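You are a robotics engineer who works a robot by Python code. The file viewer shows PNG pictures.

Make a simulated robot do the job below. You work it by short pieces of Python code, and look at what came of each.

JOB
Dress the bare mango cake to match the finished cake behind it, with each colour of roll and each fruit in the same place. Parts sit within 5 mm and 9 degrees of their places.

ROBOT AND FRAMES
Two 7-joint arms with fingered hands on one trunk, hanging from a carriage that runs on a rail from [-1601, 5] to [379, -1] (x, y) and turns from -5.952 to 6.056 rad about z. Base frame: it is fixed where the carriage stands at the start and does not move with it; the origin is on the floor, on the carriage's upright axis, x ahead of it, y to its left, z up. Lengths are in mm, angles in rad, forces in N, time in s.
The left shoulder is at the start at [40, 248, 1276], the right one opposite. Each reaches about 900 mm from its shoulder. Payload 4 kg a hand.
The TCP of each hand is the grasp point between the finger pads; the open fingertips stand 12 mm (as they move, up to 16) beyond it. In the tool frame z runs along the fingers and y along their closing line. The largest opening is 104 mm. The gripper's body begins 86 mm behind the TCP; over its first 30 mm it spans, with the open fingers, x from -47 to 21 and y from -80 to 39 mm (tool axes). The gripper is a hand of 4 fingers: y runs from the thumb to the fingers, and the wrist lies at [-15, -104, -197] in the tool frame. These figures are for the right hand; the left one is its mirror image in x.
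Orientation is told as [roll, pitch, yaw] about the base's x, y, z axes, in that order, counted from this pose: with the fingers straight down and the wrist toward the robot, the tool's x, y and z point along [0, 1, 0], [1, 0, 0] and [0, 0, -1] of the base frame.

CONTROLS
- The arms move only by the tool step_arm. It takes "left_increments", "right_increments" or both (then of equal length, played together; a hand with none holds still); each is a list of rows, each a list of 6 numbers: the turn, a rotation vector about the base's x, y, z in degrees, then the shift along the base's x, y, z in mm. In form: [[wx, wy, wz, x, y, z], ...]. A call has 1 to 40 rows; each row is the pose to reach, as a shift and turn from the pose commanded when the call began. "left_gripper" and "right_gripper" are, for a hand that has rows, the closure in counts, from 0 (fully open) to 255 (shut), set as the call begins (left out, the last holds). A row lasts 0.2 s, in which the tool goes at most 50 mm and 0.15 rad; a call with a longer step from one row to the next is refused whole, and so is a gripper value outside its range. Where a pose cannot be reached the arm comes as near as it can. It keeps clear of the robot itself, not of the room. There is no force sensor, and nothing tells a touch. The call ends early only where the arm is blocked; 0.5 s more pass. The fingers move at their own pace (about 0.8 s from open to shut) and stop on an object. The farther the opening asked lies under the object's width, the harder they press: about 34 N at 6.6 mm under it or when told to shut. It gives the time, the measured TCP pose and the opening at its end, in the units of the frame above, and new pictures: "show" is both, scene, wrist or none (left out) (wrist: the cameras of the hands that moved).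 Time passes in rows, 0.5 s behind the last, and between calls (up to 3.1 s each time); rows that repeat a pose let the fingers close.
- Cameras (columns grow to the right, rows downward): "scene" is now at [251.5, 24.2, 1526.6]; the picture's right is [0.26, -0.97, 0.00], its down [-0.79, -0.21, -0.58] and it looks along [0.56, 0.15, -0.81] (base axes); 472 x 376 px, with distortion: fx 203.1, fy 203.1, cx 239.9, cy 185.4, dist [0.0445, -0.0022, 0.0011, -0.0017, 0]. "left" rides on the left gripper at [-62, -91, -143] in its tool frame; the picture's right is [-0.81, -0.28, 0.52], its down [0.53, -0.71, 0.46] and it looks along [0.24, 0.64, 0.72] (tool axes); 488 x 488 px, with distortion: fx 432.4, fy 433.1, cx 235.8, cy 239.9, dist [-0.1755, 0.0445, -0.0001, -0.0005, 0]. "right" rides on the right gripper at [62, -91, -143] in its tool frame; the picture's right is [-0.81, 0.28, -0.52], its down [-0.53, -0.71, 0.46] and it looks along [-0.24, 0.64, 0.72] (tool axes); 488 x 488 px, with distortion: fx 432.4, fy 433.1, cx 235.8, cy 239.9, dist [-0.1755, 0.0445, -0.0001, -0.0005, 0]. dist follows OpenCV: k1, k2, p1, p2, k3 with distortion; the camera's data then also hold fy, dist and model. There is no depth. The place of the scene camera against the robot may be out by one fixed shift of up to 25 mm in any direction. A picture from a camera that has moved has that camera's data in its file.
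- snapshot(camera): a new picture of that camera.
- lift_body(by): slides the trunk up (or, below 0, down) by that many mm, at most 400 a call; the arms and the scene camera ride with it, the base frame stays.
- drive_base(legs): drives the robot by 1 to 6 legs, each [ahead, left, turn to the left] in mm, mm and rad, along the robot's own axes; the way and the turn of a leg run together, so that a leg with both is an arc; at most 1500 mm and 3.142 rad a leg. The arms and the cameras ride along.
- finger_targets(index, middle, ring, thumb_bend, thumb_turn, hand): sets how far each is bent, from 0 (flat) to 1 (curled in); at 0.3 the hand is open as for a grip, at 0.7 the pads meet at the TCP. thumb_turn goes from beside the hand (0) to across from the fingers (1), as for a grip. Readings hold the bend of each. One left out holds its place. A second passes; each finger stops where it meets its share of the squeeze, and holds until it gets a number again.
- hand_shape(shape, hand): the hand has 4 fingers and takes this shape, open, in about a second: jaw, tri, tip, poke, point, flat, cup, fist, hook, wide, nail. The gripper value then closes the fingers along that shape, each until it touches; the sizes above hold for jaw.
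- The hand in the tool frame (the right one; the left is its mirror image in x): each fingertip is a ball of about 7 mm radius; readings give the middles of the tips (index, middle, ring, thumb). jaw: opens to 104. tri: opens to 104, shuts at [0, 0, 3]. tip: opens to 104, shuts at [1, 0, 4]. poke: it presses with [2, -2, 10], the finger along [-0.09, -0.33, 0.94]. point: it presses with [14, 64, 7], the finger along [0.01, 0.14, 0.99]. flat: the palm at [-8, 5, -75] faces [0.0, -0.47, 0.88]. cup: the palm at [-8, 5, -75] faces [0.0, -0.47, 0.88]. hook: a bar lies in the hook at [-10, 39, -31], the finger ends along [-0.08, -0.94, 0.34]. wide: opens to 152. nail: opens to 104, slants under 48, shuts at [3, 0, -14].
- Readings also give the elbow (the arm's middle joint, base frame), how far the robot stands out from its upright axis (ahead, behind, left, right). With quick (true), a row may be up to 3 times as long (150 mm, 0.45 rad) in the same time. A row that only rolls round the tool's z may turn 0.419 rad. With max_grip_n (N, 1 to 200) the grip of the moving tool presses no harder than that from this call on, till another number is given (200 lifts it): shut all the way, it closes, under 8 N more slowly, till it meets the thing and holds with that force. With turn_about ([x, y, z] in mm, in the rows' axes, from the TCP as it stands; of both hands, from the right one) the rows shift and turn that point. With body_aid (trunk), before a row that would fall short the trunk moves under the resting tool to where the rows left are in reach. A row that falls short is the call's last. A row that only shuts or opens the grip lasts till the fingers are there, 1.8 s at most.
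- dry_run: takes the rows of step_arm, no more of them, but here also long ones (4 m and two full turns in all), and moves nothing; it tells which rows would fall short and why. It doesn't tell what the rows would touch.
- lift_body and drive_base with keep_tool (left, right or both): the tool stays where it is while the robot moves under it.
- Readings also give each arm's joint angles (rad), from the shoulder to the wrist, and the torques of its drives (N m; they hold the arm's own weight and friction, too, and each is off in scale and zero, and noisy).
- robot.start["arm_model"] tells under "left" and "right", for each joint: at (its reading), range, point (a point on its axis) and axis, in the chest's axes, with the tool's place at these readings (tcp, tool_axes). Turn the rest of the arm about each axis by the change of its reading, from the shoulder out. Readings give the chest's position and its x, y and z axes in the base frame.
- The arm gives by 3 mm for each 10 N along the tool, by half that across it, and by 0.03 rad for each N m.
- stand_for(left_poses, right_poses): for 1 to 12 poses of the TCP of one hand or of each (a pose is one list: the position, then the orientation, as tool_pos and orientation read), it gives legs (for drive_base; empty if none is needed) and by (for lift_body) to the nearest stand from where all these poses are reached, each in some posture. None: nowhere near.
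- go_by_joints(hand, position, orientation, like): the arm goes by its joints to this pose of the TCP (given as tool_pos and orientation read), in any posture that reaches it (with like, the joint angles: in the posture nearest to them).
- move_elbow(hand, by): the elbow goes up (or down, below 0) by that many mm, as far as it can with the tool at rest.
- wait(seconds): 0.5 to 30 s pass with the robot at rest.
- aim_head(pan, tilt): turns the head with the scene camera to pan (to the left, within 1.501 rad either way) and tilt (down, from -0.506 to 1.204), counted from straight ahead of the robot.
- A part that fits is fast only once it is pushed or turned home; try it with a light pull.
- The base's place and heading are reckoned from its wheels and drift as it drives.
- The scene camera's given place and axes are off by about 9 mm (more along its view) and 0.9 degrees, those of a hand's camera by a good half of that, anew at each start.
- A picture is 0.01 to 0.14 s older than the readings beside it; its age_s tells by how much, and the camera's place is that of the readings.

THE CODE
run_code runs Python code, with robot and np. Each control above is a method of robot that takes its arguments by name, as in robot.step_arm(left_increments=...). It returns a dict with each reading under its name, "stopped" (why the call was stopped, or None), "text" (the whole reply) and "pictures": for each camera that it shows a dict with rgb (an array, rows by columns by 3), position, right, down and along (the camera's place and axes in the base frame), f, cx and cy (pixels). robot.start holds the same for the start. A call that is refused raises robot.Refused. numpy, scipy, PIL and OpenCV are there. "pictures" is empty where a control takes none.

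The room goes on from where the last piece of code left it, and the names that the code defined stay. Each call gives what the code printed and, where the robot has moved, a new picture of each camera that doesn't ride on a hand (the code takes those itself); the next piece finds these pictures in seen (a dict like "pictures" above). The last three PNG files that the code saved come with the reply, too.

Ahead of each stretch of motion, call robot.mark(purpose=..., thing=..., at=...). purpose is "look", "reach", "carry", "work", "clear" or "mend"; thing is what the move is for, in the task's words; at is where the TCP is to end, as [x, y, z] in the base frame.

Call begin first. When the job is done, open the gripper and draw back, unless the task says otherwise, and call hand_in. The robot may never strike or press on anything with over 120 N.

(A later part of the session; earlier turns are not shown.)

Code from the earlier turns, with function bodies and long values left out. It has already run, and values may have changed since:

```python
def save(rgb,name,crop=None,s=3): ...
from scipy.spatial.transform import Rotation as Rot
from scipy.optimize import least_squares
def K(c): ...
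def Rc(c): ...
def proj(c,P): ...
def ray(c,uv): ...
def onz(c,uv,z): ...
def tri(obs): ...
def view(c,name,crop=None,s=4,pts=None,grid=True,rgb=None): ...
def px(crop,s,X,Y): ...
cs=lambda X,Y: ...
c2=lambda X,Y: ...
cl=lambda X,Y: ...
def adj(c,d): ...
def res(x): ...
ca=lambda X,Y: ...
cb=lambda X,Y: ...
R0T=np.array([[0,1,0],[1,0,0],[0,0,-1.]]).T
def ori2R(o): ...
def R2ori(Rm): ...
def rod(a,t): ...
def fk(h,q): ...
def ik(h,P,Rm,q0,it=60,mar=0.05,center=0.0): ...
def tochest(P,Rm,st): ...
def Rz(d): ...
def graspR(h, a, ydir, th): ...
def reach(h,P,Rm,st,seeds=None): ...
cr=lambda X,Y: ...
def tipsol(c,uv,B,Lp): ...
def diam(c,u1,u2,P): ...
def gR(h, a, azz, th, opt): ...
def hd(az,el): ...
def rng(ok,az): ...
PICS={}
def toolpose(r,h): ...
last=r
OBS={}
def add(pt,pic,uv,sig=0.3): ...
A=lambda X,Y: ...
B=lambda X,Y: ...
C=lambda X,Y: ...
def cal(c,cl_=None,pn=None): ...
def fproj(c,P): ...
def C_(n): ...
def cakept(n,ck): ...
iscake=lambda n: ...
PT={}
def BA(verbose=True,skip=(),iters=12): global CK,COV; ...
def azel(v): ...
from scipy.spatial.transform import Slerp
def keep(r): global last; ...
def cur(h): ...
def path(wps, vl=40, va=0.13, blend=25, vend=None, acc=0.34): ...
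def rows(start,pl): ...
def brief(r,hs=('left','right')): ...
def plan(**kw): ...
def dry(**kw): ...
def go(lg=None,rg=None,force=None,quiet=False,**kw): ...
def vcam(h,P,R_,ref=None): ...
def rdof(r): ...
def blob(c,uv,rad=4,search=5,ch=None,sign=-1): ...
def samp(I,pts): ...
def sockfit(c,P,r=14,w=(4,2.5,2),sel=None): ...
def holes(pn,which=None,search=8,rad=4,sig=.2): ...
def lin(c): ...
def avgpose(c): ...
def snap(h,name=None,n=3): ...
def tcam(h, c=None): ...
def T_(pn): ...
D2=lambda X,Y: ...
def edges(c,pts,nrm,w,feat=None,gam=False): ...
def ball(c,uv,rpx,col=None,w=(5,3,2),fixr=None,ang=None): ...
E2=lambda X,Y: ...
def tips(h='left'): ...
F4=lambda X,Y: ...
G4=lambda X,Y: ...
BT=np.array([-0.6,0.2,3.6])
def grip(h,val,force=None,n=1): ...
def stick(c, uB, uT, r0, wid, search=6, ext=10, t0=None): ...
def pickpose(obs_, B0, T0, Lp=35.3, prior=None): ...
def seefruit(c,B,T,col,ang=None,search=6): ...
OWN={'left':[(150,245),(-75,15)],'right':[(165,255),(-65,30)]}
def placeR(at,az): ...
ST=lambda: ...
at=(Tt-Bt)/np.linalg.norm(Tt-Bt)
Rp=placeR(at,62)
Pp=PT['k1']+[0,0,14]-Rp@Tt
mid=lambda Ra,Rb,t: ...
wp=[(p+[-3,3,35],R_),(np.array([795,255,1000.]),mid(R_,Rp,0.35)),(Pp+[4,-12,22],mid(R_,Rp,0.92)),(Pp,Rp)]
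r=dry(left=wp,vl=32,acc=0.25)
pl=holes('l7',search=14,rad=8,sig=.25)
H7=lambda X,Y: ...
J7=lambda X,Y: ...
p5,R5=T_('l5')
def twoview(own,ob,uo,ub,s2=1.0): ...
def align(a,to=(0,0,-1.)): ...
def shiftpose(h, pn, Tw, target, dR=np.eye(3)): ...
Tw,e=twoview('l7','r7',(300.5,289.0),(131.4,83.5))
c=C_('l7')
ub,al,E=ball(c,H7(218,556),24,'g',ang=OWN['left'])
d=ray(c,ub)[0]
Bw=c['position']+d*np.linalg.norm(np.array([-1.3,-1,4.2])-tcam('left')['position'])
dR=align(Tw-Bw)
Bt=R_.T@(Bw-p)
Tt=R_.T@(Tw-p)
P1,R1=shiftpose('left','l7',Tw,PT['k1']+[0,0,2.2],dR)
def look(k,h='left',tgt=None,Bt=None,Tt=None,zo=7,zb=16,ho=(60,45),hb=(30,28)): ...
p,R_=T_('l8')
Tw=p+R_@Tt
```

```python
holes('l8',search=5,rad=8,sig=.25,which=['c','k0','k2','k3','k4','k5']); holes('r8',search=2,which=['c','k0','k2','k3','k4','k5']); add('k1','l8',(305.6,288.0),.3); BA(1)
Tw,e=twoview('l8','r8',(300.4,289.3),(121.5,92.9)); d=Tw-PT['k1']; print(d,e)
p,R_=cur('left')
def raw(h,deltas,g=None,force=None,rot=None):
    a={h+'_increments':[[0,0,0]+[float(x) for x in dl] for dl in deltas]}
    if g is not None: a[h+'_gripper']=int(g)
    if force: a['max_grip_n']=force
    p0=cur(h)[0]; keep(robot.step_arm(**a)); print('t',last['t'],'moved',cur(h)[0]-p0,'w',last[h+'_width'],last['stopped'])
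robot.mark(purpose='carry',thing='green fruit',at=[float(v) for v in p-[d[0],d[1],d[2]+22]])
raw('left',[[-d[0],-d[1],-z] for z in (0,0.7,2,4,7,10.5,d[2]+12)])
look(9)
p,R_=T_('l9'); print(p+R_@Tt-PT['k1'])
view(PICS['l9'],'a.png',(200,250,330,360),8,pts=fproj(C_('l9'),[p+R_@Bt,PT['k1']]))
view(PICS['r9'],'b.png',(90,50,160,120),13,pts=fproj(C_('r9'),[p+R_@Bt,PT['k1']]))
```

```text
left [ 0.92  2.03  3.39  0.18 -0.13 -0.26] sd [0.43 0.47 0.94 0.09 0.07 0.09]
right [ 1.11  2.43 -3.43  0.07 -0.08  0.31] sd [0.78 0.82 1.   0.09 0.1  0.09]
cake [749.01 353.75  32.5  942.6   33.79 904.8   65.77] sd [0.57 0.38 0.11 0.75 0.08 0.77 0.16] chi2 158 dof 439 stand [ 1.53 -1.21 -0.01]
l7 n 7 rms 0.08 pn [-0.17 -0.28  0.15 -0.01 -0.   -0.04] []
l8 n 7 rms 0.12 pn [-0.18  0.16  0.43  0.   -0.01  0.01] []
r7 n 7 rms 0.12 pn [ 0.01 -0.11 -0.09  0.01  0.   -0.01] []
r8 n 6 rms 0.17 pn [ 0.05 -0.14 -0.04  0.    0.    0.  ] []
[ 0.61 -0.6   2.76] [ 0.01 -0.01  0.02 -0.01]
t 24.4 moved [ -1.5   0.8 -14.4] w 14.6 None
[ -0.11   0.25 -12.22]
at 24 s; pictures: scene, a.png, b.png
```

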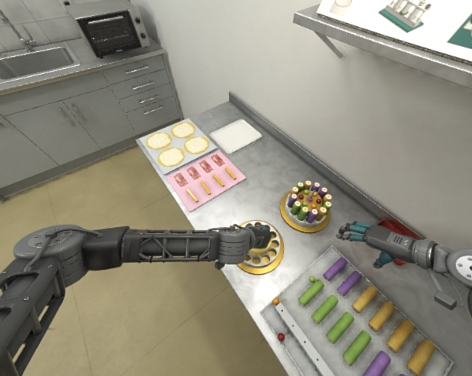

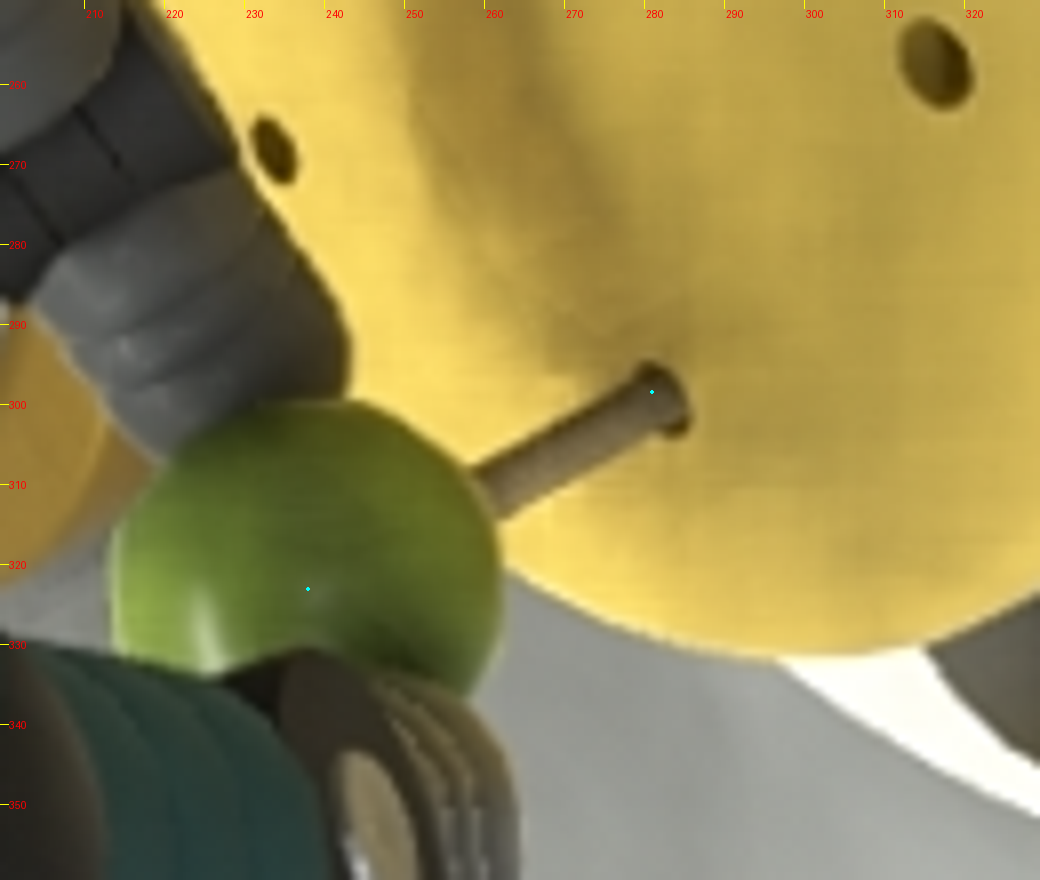

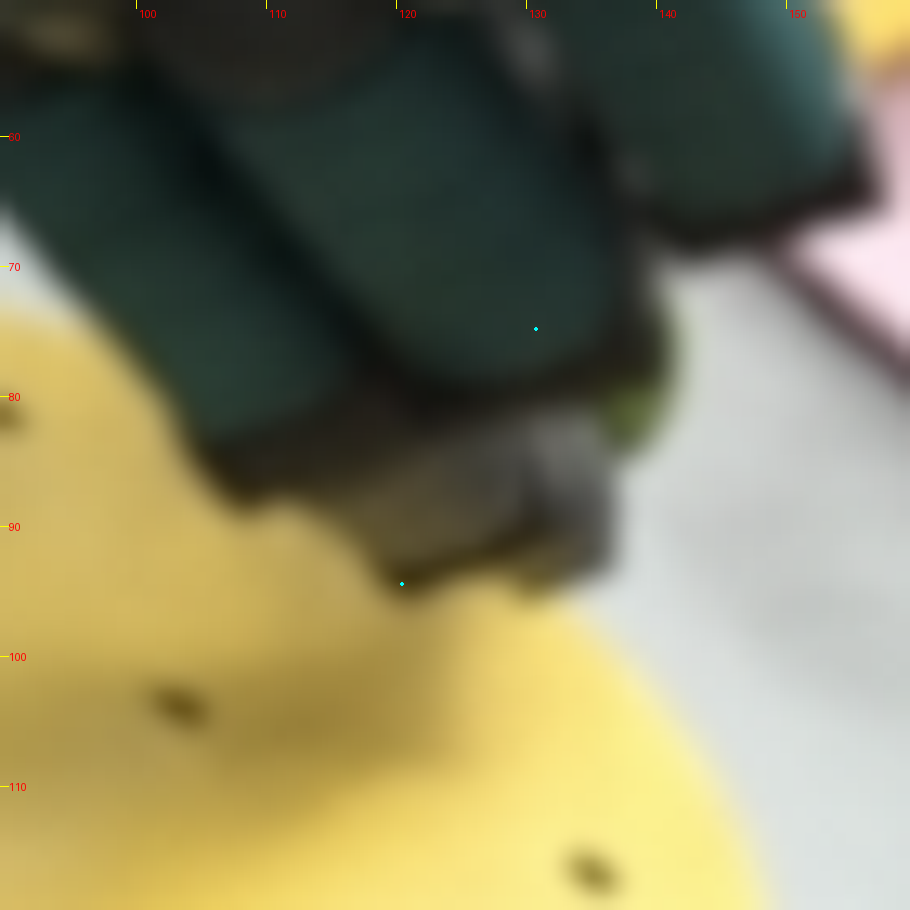

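```python
raw('left',[[0,0,-z] for z in (3,7,9.8)])
robot.mark(purpose='clear',thing='green fruit',at=[740,365,1010])
grip('left',192)
a=snap('left','l10'); view(a,'a.png',(180,230,330,380),6)
Rg=gR('left',PT['r1t']-PT['r1'],None,47,'B'); Pg=PT['r1']-Rg@BT; print(PT['r1'],azel(PT['r1t']-PT['r1']),PT['o1'],azel(PT['o1t']-PT['o1']))
for d in (110,80):
    c=vcam('left',Pg-Rg[:,2]*d,Rg,'l8'); print(Pg-Rg[:,2]*d,fproj(c,[PT[n] for n in('r1','r1t','o1','o1t','h1','h2','h3','ge1','k1')]).round().tolist())
p,R_=cur('left')
wp=[(p+[0,0,22]-R_[:,2]*22,R_),(np.array([670,250,1030.]),mid(R_,Rg,0.5)),(Pg-Rg[:,2]*100,Rg)]
r=dry(left=wp)
```

```text
t 25.4 moved [-1.6 -1.3 -9.7] w 14.6 None
t 26.7 w 25.4 [[-0.5, 19.9, 3.4], [9.3, -3.3, -49.1], [24.2, -6.5, -58.0], [-0.6, -21.5, 3.3]] [745.6, 383.4, 960.5] None
[630.06  98.14 882.87] [-9.4, -19.9, 33.2] [680.13 173.37 882.71] [-26.9, -0.1, 34.9]
[585.5  105.29 987.13] [[330.0, 377.0], [374.0, 367.0], [332.0, 258.0], [380.0, 255.0], [351.0, 279.0], [394.0, 332.0], [443.0, 394.0], [442.0, 271.0], [267.0, 46.0]]
[597.11 103.37 959.53] [[311.0, 365.0], [361.0, 355.0], [317.0, 240.0], [369.0, 236.0], [336.0, 260.0], [381.0, 316.0], [435.0, 384.0], [435.0, 252.0], [252.0, 22.0]]
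24 rows: every row is in reach
left fingertips at the last pose, as now bent (base frame): [[595.0, 125.0, 974.0], [562.0, 107.0, 1020.0], [544.0, 106.0, 1020.0], [588.0, 85.0, 975.0]]
at 27 s; pictures: scene, a.png
```

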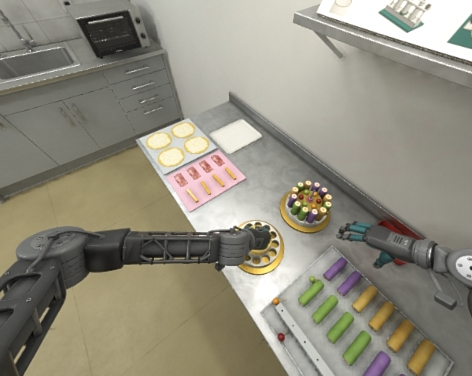

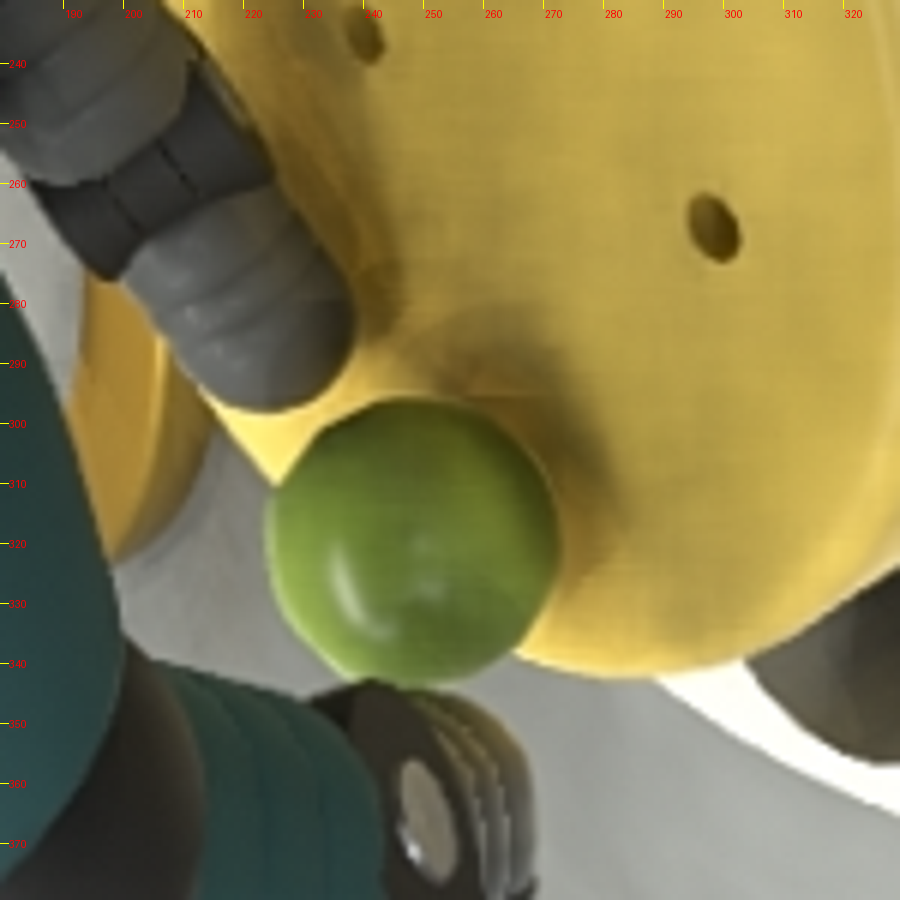

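```python
robot.mark(purpose='reach',thing='red fruit',at=[float(v) for v in Pg])
go(left=wp,acc=0.25)
look(11)
c=C_('r11'); u,al,E=ball(c,fproj(c,PT['k1']+[0,0,10])[0],10,'g' if 0 else (lambda S:-S[...,0]),w=(3,2)); print(u-fproj(c,PT['k1']+[0,0,10])[0],al*c['f'])
view(c,'b.png',(50,50,180,150),7,pts=fproj(c,[PT['k1']+[0,0,10]]))
c=C_('l11'); view(c,'a.png',(240,180,488,440),4,pts=fproj(c,[PT[n] for n in('r1','r1t','o1','o1t','h1','h2','h3','ge1','tc1')]))
```

```text
left [590.5 106.7 977.8] [-0.41, -0.002, 1.405] w 25.4 elbow [207.2, 214.0, 1053.0] q [-0.143, 0.157, -1.299, 2.136, -0.88, -1.815, 1.902]
t 32.2 chest z 1376.3 stopped None
 err left [ 1.13  2.05 -0.13] [ 0.05 -0.4  -0.13] None
 note: ["left joints allow a turn about the tool's z of: [4.014, -0.698]"]
[ 0.35 -0.17] 9.041171260408781
at 32 s; pictures: scene, b.png, a.png
```

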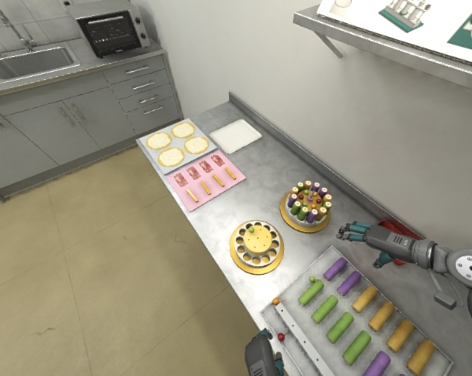

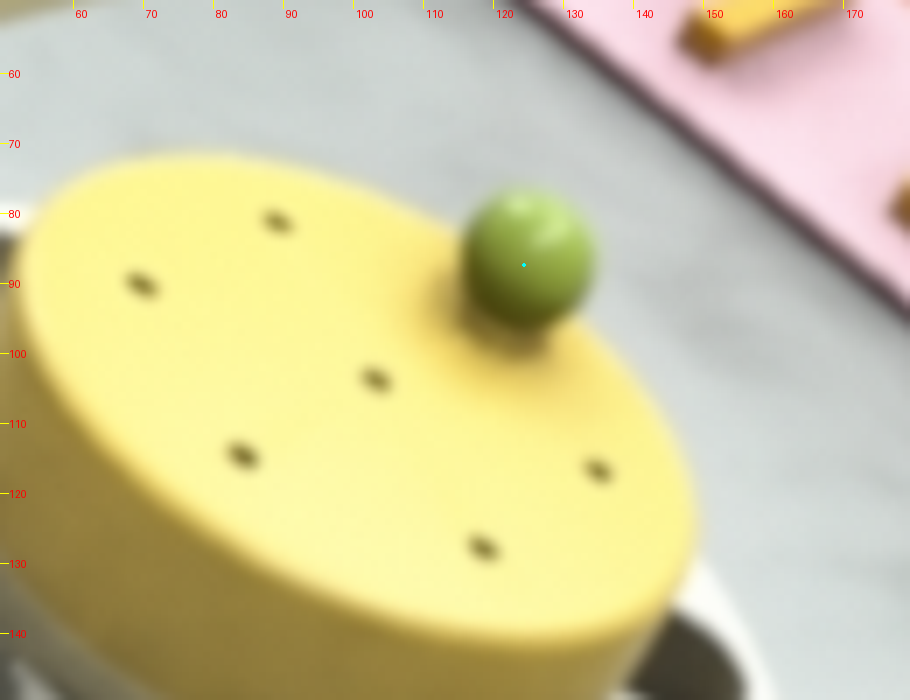

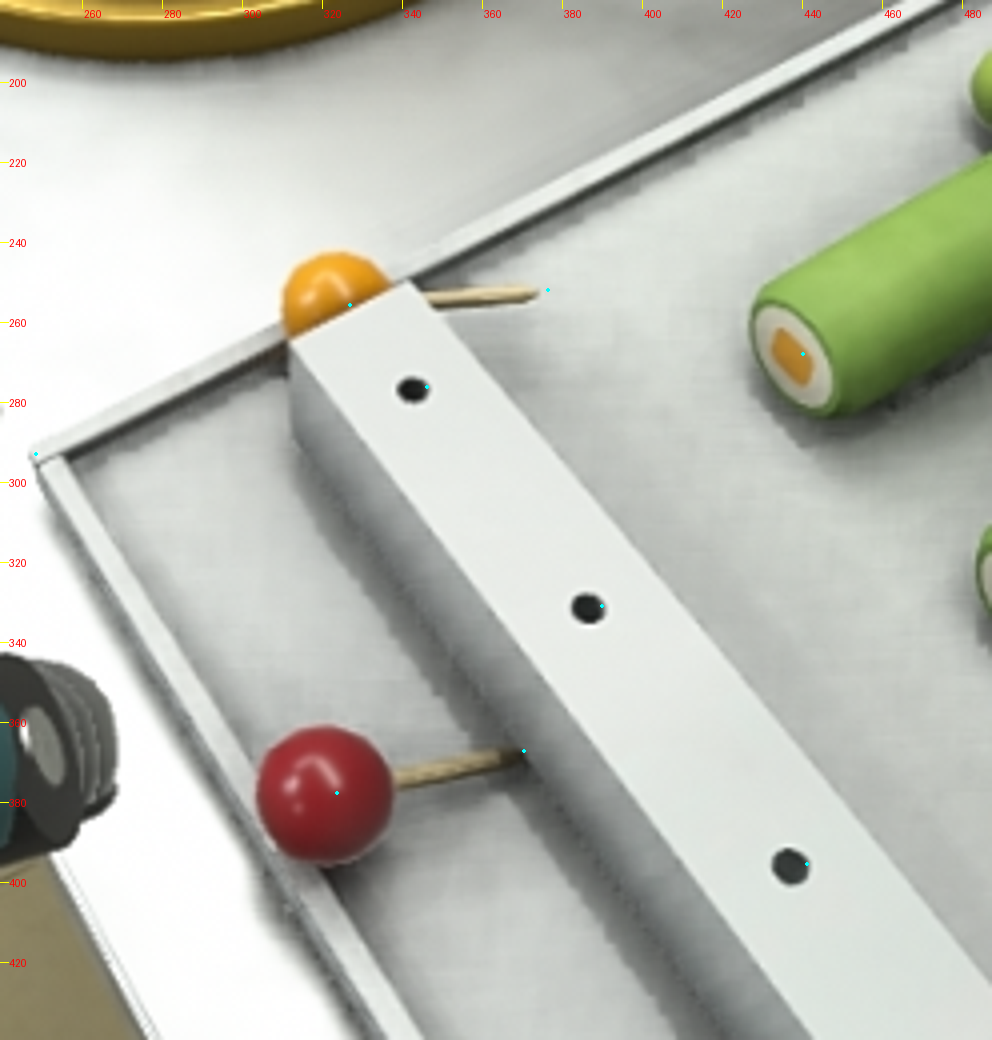

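```python
K4=lambda X,Y:px((240,180),4,X,Y)
c=C_('l11')
for n in('h1','h2','h3'): add(n,'l11',blob(c,fproj(c,PT[n])[0],7,6),.3)
add('ge1','l11',K4(792,357),.5); add('tc1','l11',K4(33,456),1.0); add('r1t','l11',K4(527,753),1.0); add('o1t','l11',K4(539,294),.5)
for n,ang in (('r1',None),('o1',[(150,330)])):
    D=np.linalg.norm(PT[n]-c['position']); u,al,E=ball(c,fproj(c,PT[n])[0]-[3,0],10/D,n[0],ang=ang); print(n,u,2*np.sin(al)*D,len(E)); add(n,'l11',u,.3)
pl=holes('l11',search=6,rad=5); print(pl)
view(c,'a.png',None,2,pts=pl)
for n in ['c']+['k%d'%i for i in range(6)]:
    if 'l11' in OBS[n] and np.linalg.norm(OBS[n]['l11'][0]-fproj(c,PT[n])[0])>5 or n=='k1': OBS[n].pop('l11',None)
BA(1)
for n in('r1','o1'): print(n,PT[n],PT[n+'t'],azel(PT[n+'t']-PT[n]))
print(PT['h1'],PT['ge1'],PT['tc1'],PT['g1'],PT['g2'])
c=C_('l11'); print('rack',onz(c,[K4(289,340),K4(409,279),K4(810,1035),K4(990,982)],PT['h1'][2]))
print('rim',onz(c,[K4(380,1035),K4(420,1035),K4(70,458),K4(200,368),K4(200,383)],PT['tc1'][2]))
```

```text
r1 [320.5  377.98] 19.398524355290295 88
o1 [323.82 256.47] 19.554671645321868 45
[array([277.29,  52.58]), array([293.64,  37.18]), array([260.37,  38.31]), array([241.05,  56.97]), array([259.31,  70.11]), array([297.93,  65.89]), array([314.16,  48.88])]
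left [ 0.92  2.28  2.89  0.22 -0.09 -0.18] sd [0.42 0.43 0.91 0.08 0.07 0.09]
right [ 0.9   2.39 -4.1   0.03 -0.05  0.35] sd [0.76 0.8  0.95 0.09 0.1  0.08]
cake [748.81 353.89  32.43 942.52  33.86 904.67  65.87] sd [0.56 0.37 0.1  0.73 0.07 0.75 0.15] chi2 173 dof 469 stand [ 1.07 -1.13 -0.01]
l11 n 15 rms 0.41 pn [ 0.69 -0.31  0.22  0.   -0.05 -0.11] []
r1 [629.29  98.25 883.04] [662.5   92.34 868.68] [-10.1, -23.1, 36.7]
o1 [679.31 173.39 882.83] [711.19 157.37 881.93] [-26.7, -1.4, 35.7]
[674.62 143.87 897.02] [739.23 122.74 882.5 ] [619.55 180.35 873.44] [823.49 205.68 871.25] [823.88 147.51 879.35]
rack [[663.04 163.01 897.02]
 [686.82 162.99 897.02]
 [662.34  33.21 897.02]
 [686.55  25.9  897.02]]
rim [[619.2   66.23 873.44]
 [624.08  63.4  873.44]
 [625.79 176.43 873.44]
 [654.93 181.13 873.44]
 [653.28 178.27 873.44]]
at 32 s; pictures: a.png
```

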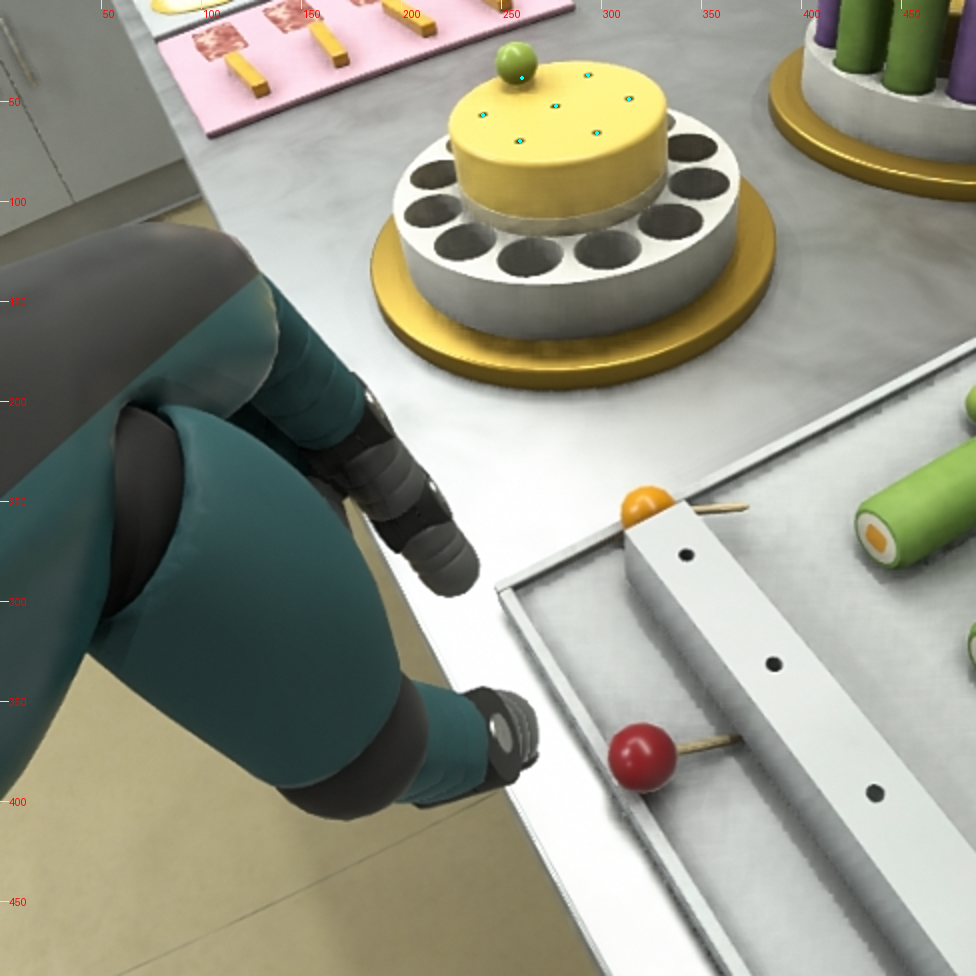

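```python
BT=np.array([-0.5,-1.0,3.8])
Rg=Rz(5)@gR('left',PT['r1t']-PT['r1'],None,45,'B'); Pg=PT['r1']-Rg@BT+[0,0,0.4]
p,R_=cur('left'); pe,Re=T_('l11'); off=p-pe; dRo=R_@Re.T; print(off,np.degrees(Rot.from_matrix(dRo).as_rotvec()))
go(left=[(Pg+off-Rg[:,2]*30,dRo@Rg),(Pg+off,dRo@Rg)],vl=25,blend=10,vend=0.15,lg=186)
snap('left','l12'); c=C_('l12')
def intool(pn,col,B0,T0=None,ang=None,h='left'):
    c=C_(pn); D=np.linalg.norm(B0-c['position']); u,al,E=ball(c,fproj(c,B0)[0],10/D,col,w=(7,4,2),ang=ang); t=tcam(h); d=ray(t,u)[0]
    print('ball px',u,'dist by size %.1f by map %.1f'%(9.87/np.sin(al),D),'in tool',t['position']+d*D,len(E)); return u,t['position']+d*D,E
u,Bt,E=intool('l12','r',PT['r1'])
view(c,'a.png',(170,220,400,430),4.5,pts=np.r_[E[::2],fproj(c,np.r_[[PT[n] for n in('r1','r1t')],tips()[[0,3]]])]); print(last['left_fingertips'])
```

```text
[-0.66  0.49 -0.93] [-0.04 -0.01  0.16]
left [627.1  99.1 886.4] [-0.383, 0.004, 1.484] w 27.0 elbow [229.8, 191.2, 1050.5] q [-0.124, 0.054, -1.227, 1.784, -0.836, -1.667, 2.089]
t 34.3 chest z 1376.2 stopped None
 err left [ 0.25 -0.8   0.55] [-0.18  0.02 -0.04] None
 note: ["left joints allow a turn about the tool's z of: [3.491, -0.524]"]
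ball px [237.91 320.3 ] dist by size 183.3 by map 180.0 in tool [-0.96 -0.4   4.09] 78
[[0.2, 22.0, 3.6], [8.7, -2.8, -47.7], [25.3, -6.8, -54.8], [0.4, -21.7, 2.8]]
at 34 s; pictures: scene, a.png
```

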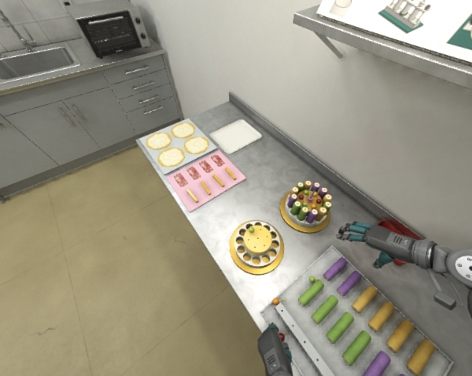

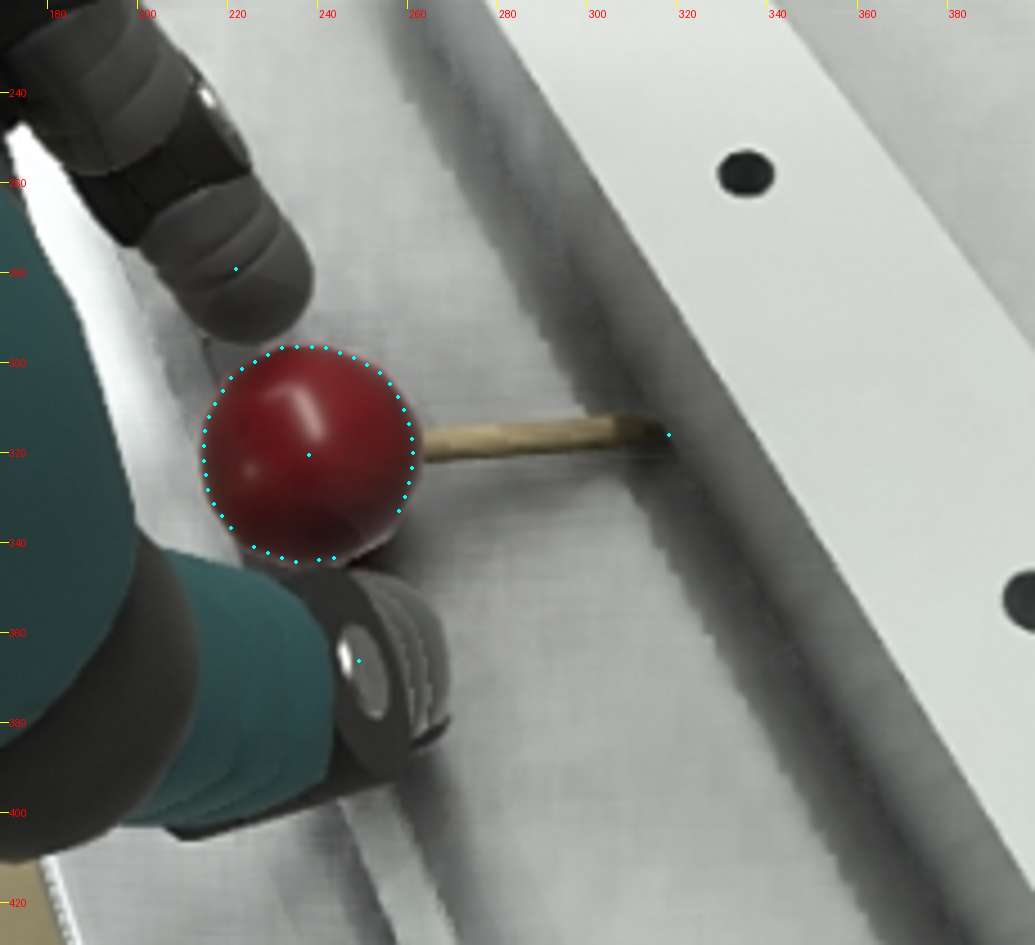

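```python
c=C_('l12')
for n in('h2',): add(n,'l12',blob(c,fproj(c,PT[n])[0],9,4),.3)
add('r1','l12',u,.3); add('r1t','l12',F4(667,433),1.0); BA(False); print(PT['r1'],azel(PT['r1t']-PT['r1']))
grip('left',255,6)
snap('left','l13'); u,Bt,E=intool('l13','r',PT['r1'],ang=OWN['left'])
p,R_=T_('l12'); Tt=R_.T@(PT['r1t']-p); at=(Tt-Bt)/np.linalg.norm(Tt-Bt); print(Bt,Tt,at)
view(PICS['l13'],'a.png',(190,260,350,380),6,pts=np.r_[E[::2],fproj(tcam('left'),[Bt,Tt])])
def carryplan(h,hole,az,first,via,hgt=10):
    Rp=placeR(at,az); Pp=PT[hole]+[0,0,hgt]-Rp@Tt; p,R_=cur(h)
    return [(p+first,R_),(np.array(via,float),mid(R_,Rp,0.45)),(Pp+(np.array(via)-Pp)*[.1,.1,0]+[0,0,22],mid(R_,Rp,0.93)),(Pp,Rp)]
wp=carryplan('left','k2',62,[-12,0,45],[655,235,1010]); r=dry(left=wp,vl=34,acc=0.25)
```

```text
[629.27  98.32 882.85] [-10.1, -22.9, 36.6]
t 35.2 w 17.5 [[-0.7, 12.6, 4.4], [9.0, -3.3, -49.0], [24.7, -7.4, -57.7], [-0.2, -17.6, 2.7]] [627.0, 98.7, 886.4] None
ball px [239.   323.69] dist by size 182.5 by map 180.6 in tool [-0.46 -1.48  5.14] 44
[-0.46 -1.48  5.14] [-26.58  -3.19  30.2 ] [-0.72 -0.05  0.69]
22 rows: every row is in reach
left fingertips at the last pose, as now bent (base frame): [[731.0, 363.0, 989.0], [701.0, 342.0, 1032.0], [699.0, 349.0, 1049.0], [703.0, 376.0, 989.0]]
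at 35 s; pictures: scene, a.png
```

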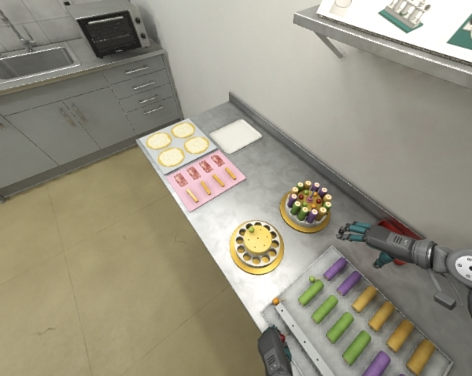

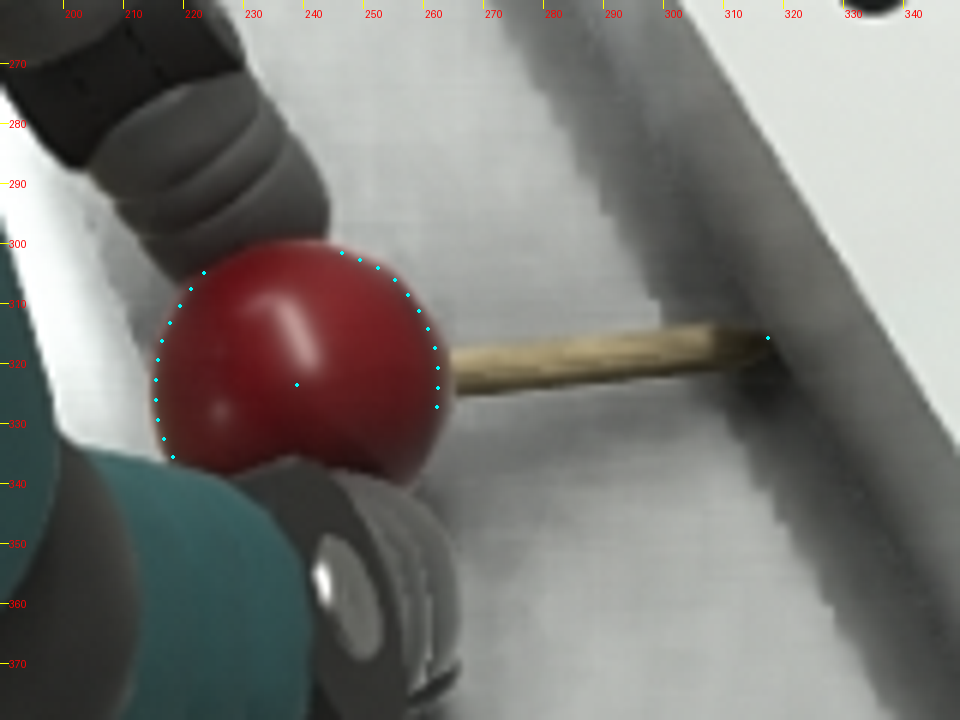

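```python
wp=carryplan('left','k2',62,[-12,0,45],[655,235,1010],hgt=6)
robot.mark(purpose='carry',thing='red fruit',at=[float(v) for v in wp[-1][0]-[0,0,28]])
go(left=wp,vl=34,acc=0.25,vend=0.14)
def hover(k,h,hole,free):
    n1,n2=look(k,h); o=[]
    holes(n1,search=6,rad=8,sig=.25,which=free); holes(n2,search=3,rad=4 if h=='left' else 6,which=free)
    for n in free:
        for pn in(n1,n2):
            if pn in OBS[n] and np.linalg.norm(OBS[n][pn][0]-fproj(C_(pn),PT[n])[0])>(4.5 if pn==n1 else 2.5): print('drop',n,pn); OBS[n].pop(pn)
    BA(1)
    p,R_=T_(n1); Tw=p+R_@Tt; Bw=p+R_@Bt; print('predicted tip - hole',Tw-PT[hole],azel(Tw-Bw))
    for pn,f,w,s in((n1,'a.png',50,10),(n2,'b.png',20 if h=='left' else 35,24 if h=='left' else 14)):
        c=C_(pn); u=fproj(c,Tw)[0]; u0=(u+fproj(c,(Tw+Bw)/2)[0])/2 if pn==n1 else u; cr_=tuple(int(x) for x in(u0[0]-w,u0[1]-w*.85,u0[0]+w,u0[1]+w*.85)); CROP[pn]=(cr_,s)
        view(c,f,cr_,s,pts=fproj(c,[Tw,Bw,PT[hole]])); print(pn,cr_,s,'tip px',u,'at',(u+.5-cr_[:2])*s)
CROP={}
def Z(pn,X,Y): return px(CROP[pn][0],CROP[pn][1],X,Y)
hover(14,'left','k2',['c','k0','k2','k3','k4','k5'])
```

```text
left [718.  365.5 987.5] [0.808, -0.052, -0.443] w 14.1 elbow [264.5, 480.1, 1174.8] q [0.688, 0.744, -1.377, 2.053, -0.15, -0.981, 0.271]
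t 40.1 chest z 1375.2 stopped None
 err left [-0.48 -0.51 -1.24] [-0.01 -0.31  0.04] None
 note: ["left joints allow a turn about the tool's z of: [4.014, -2.618]"]
left [ 0.87  2.28  2.95  0.23 -0.08 -0.14] sd [0.4  0.39 0.83 0.07 0.06 0.08]
right [ 0.64  2.28 -4.18  0.   -0.01  0.38] sd [0.71 0.75 0.88 0.08 0.1  0.08]
cake [748.84 354.06  32.39 942.5   33.88 904.63  65.88] sd [0.52 0.34 0.1  0.64 0.06 0.66 0.14] chi2 184 dof 499 stand [ 0.85 -0.84 -0.01]
l12 n 3 rms 0.16 pn [ 0.06 -0.19  0.14 -0.01 -0.   -0.  ] []
l14 n 6 rms 0.20 pn [ 0.48 -0.25 -0.24  0.01  0.02 -0.01] []
r14 n 6 rms 0.14 pn [-0.03  0.05 -0.12 -0.01  0.   -0.03] []
predicted tip - hole [-0.33 -0.48  5.36] [-5.8, -89.8, 36.2]
l14 (248, 275, 348, 360) 10 tip px [317.73 316.06] at [702.3  415.63]
r14 (70, 59, 110, 93) 24 tip px [90.85 77.  ] at [512.45 443.92]
at 40 s; pictures: scene, a.png, b.png
```

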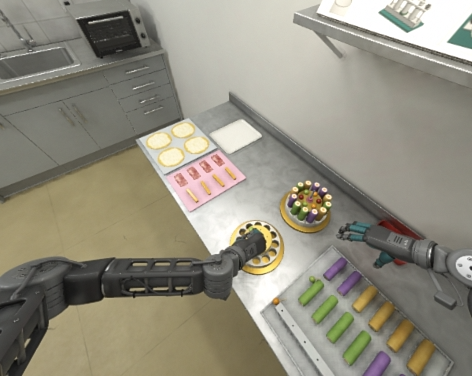

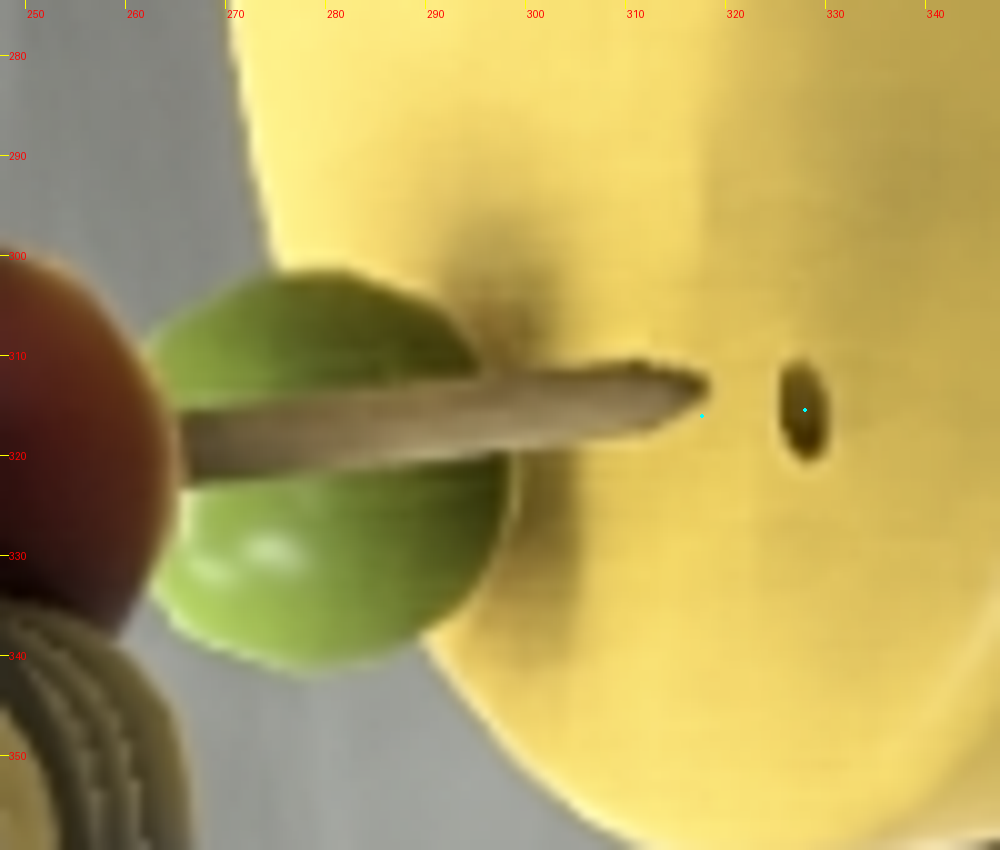

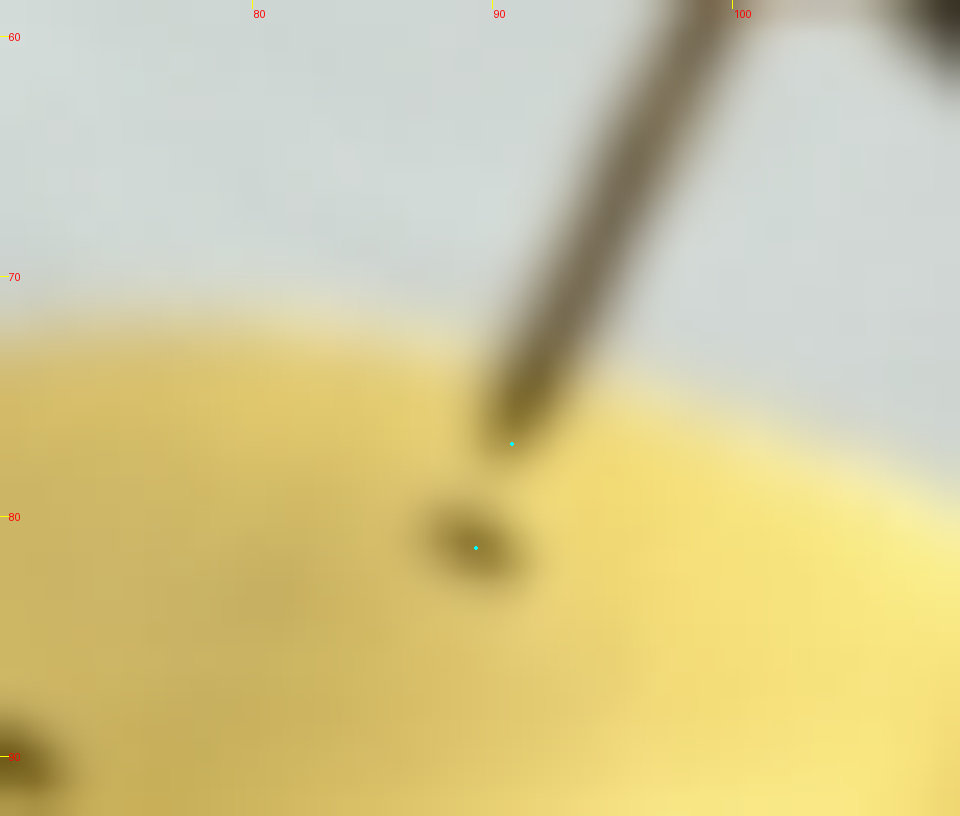

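```python
def insert(k,h,hole,uo,ub,depth,s2=1.0,maxoff=4):
    o='right' if h=='left' else 'left'; n1=h[0]+str(k); n2=o[0]+str(k)
    Tw,e=twoview(n1,n2,Z(n1,*uo),Z(n2,*ub),s2); d=Tw-PT[hole]; print('tip - hole',d,e)
    if np.hypot(d[0],d[1])>maxoff or np.abs(e).max()>1.2: print('NOT MOVED'); return False
    hz=d[2]; zs=[max(0,hz-3.5)*.5,max(0,hz-2.5),max(0,hz-1.2),hz+0.8,hz+3.5]
    while zs[-1]+4.5<hz+depth: zs.append(zs[-1]+4.5)
    zs.append(hz+depth)
    raw(h,[[-d[0],-d[1],-z] for z in zs]); return True
def check(k,h,hole):
    n1,n2=look(k,h); p,R_=T_(n1); print('ball over hole',p+R_@Bt-PT[hole])
    for pn,f,w,s in((n1,'a.png',70,7),(n2,'b.png',40,10)):
        c=C_(pn); u=fproj(c,PT[hole]+[0,0,10])[0]; view(c,f,(u[0]-w,u[1]-w*.8,u[0]+w,u[1]+w*.8),s,pts=fproj(c,[p+R_@Bt,PT[hole]]))
if insert(14,'left','k2',(711,387),(499,466),20): check(15,'left','k2')
```

```text
tip - hole [ 0.1  -1.64  4.9 ] [ 0.02 -0.01  0.05 -0.04]
t 42.2 moved [  0.2   1.3 -23.8] w 14.1 None
ball over hole [-0.67  0.18 17.55]
at 42 s; pictures: scene, a.png, b.png
```

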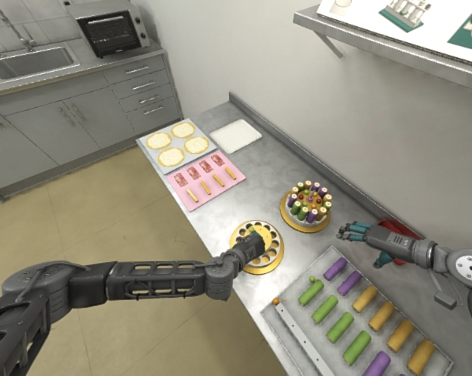

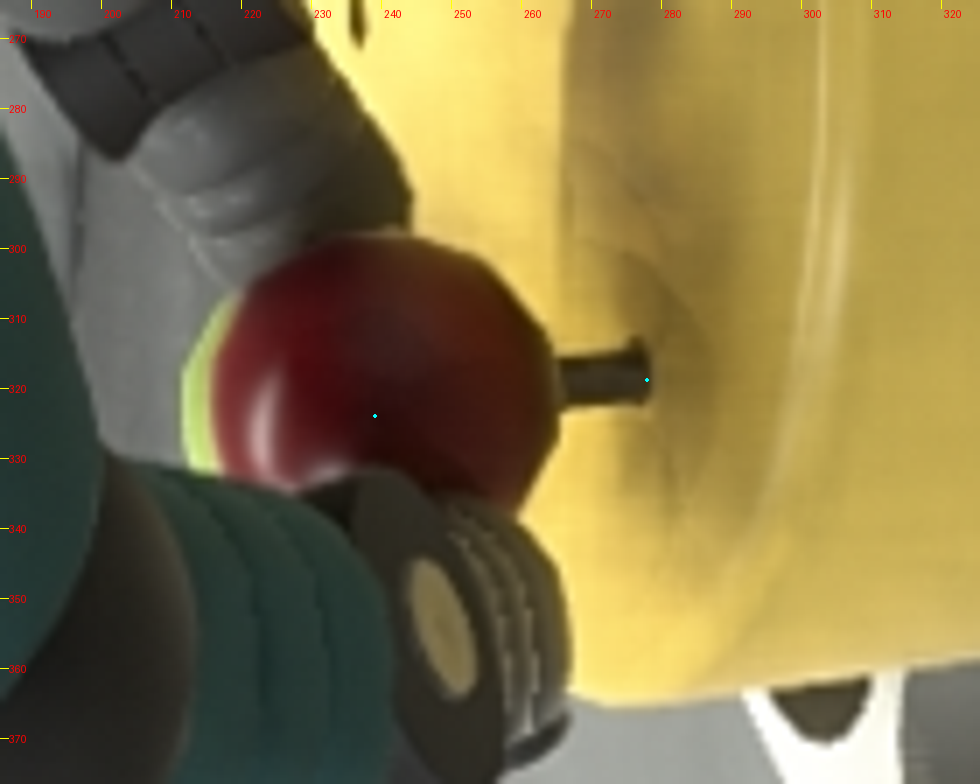

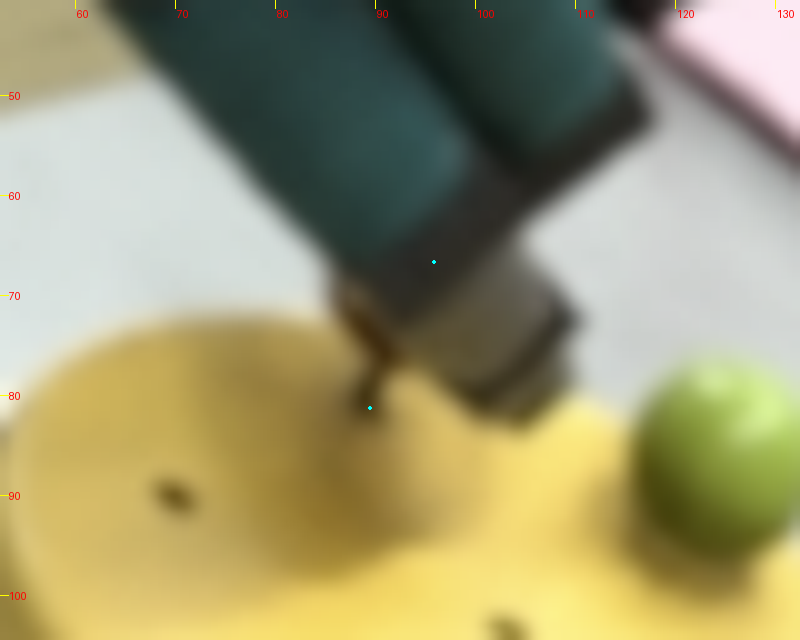

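```python
raw('left',[[0,0,-z] for z in (3,5.5)])
robot.mark(purpose='clear',thing='red fruit',at=[708,350,1000])
grip('left',192)
Rg=Rz(4)@rod(np.array([1.,0,0]),np.radians(-20))@R0T; print(Rg[:,2],Rg[:,1])
Pg=PT['o1']-Rg@BT+[0,0.5,0.7]
p,R_=cur('left')
wp=[(p+[0,0,25]-R_[:,2]*22,R_),(np.array([685,265,1010.]),mid(R_,Rg,0.6)),(Pg-Rg[:,2]*45,Rg)]
r=dry(left=wp,acc=0.25)
if 'every row' in r['text']:
    robot.mark(purpose='reach',thing='orange fruit',at=[float(v) for v in Pg])
    go(left=wp,acc=0.25,lg=184)
    look(16)
    c=C_('r16'); view(c,'b.png',(50,50,180,150),6,pts=fproj(c,[PT['k1']+[0,0,10],PT['k2']+[0,0,10]]))
    c=C_('l16'); view(c,'a.png',(170,220,420,440),4.2,pts=fproj(c,[PT[n] for n in('o1','o1t','h1','h2','ge1','tc1')]))
```

```text
t 42.9 moved [-0.3  1.6 -5.2] w 14.1 None
t 44.2 w 23.4 [[-0.5, 20.7, 4.5], [8.0, -1.9, -51.5], [25.3, -7.1, -57.2], [-0.9, -20.6, 2.4]] [717.8, 368.5, 958.6] None
[ 0.02 -0.34 -0.94] [1.   0.07 0.  ]
15 rows: every row is in reach
left fingertips at the last pose, as now bent (base frame): [[699.0, 191.0, 925.0], [674.0, 216.0, 974.0], [669.0, 233.0, 973.0], [659.0, 188.0, 925.0]]
left [679.  191.2 928. ] [-0.349, -0.005, 0.074] w 25.9 elbow [254.3, 422.4, 1121.6] q [0.41, 0.595, -1.147, 1.997, 0.475, -0.892, 0.752]
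t 47.6 chest z 1377.1 stopped None
 err left [ 0.01 -0.08 -1.14] [ 0.02 -0.29  0.24] None
 note: ["left joints allow a turn about the tool's z of: [3.665, -1.571]"]
at 48 s; pictures: scene, b.png, a.png
```

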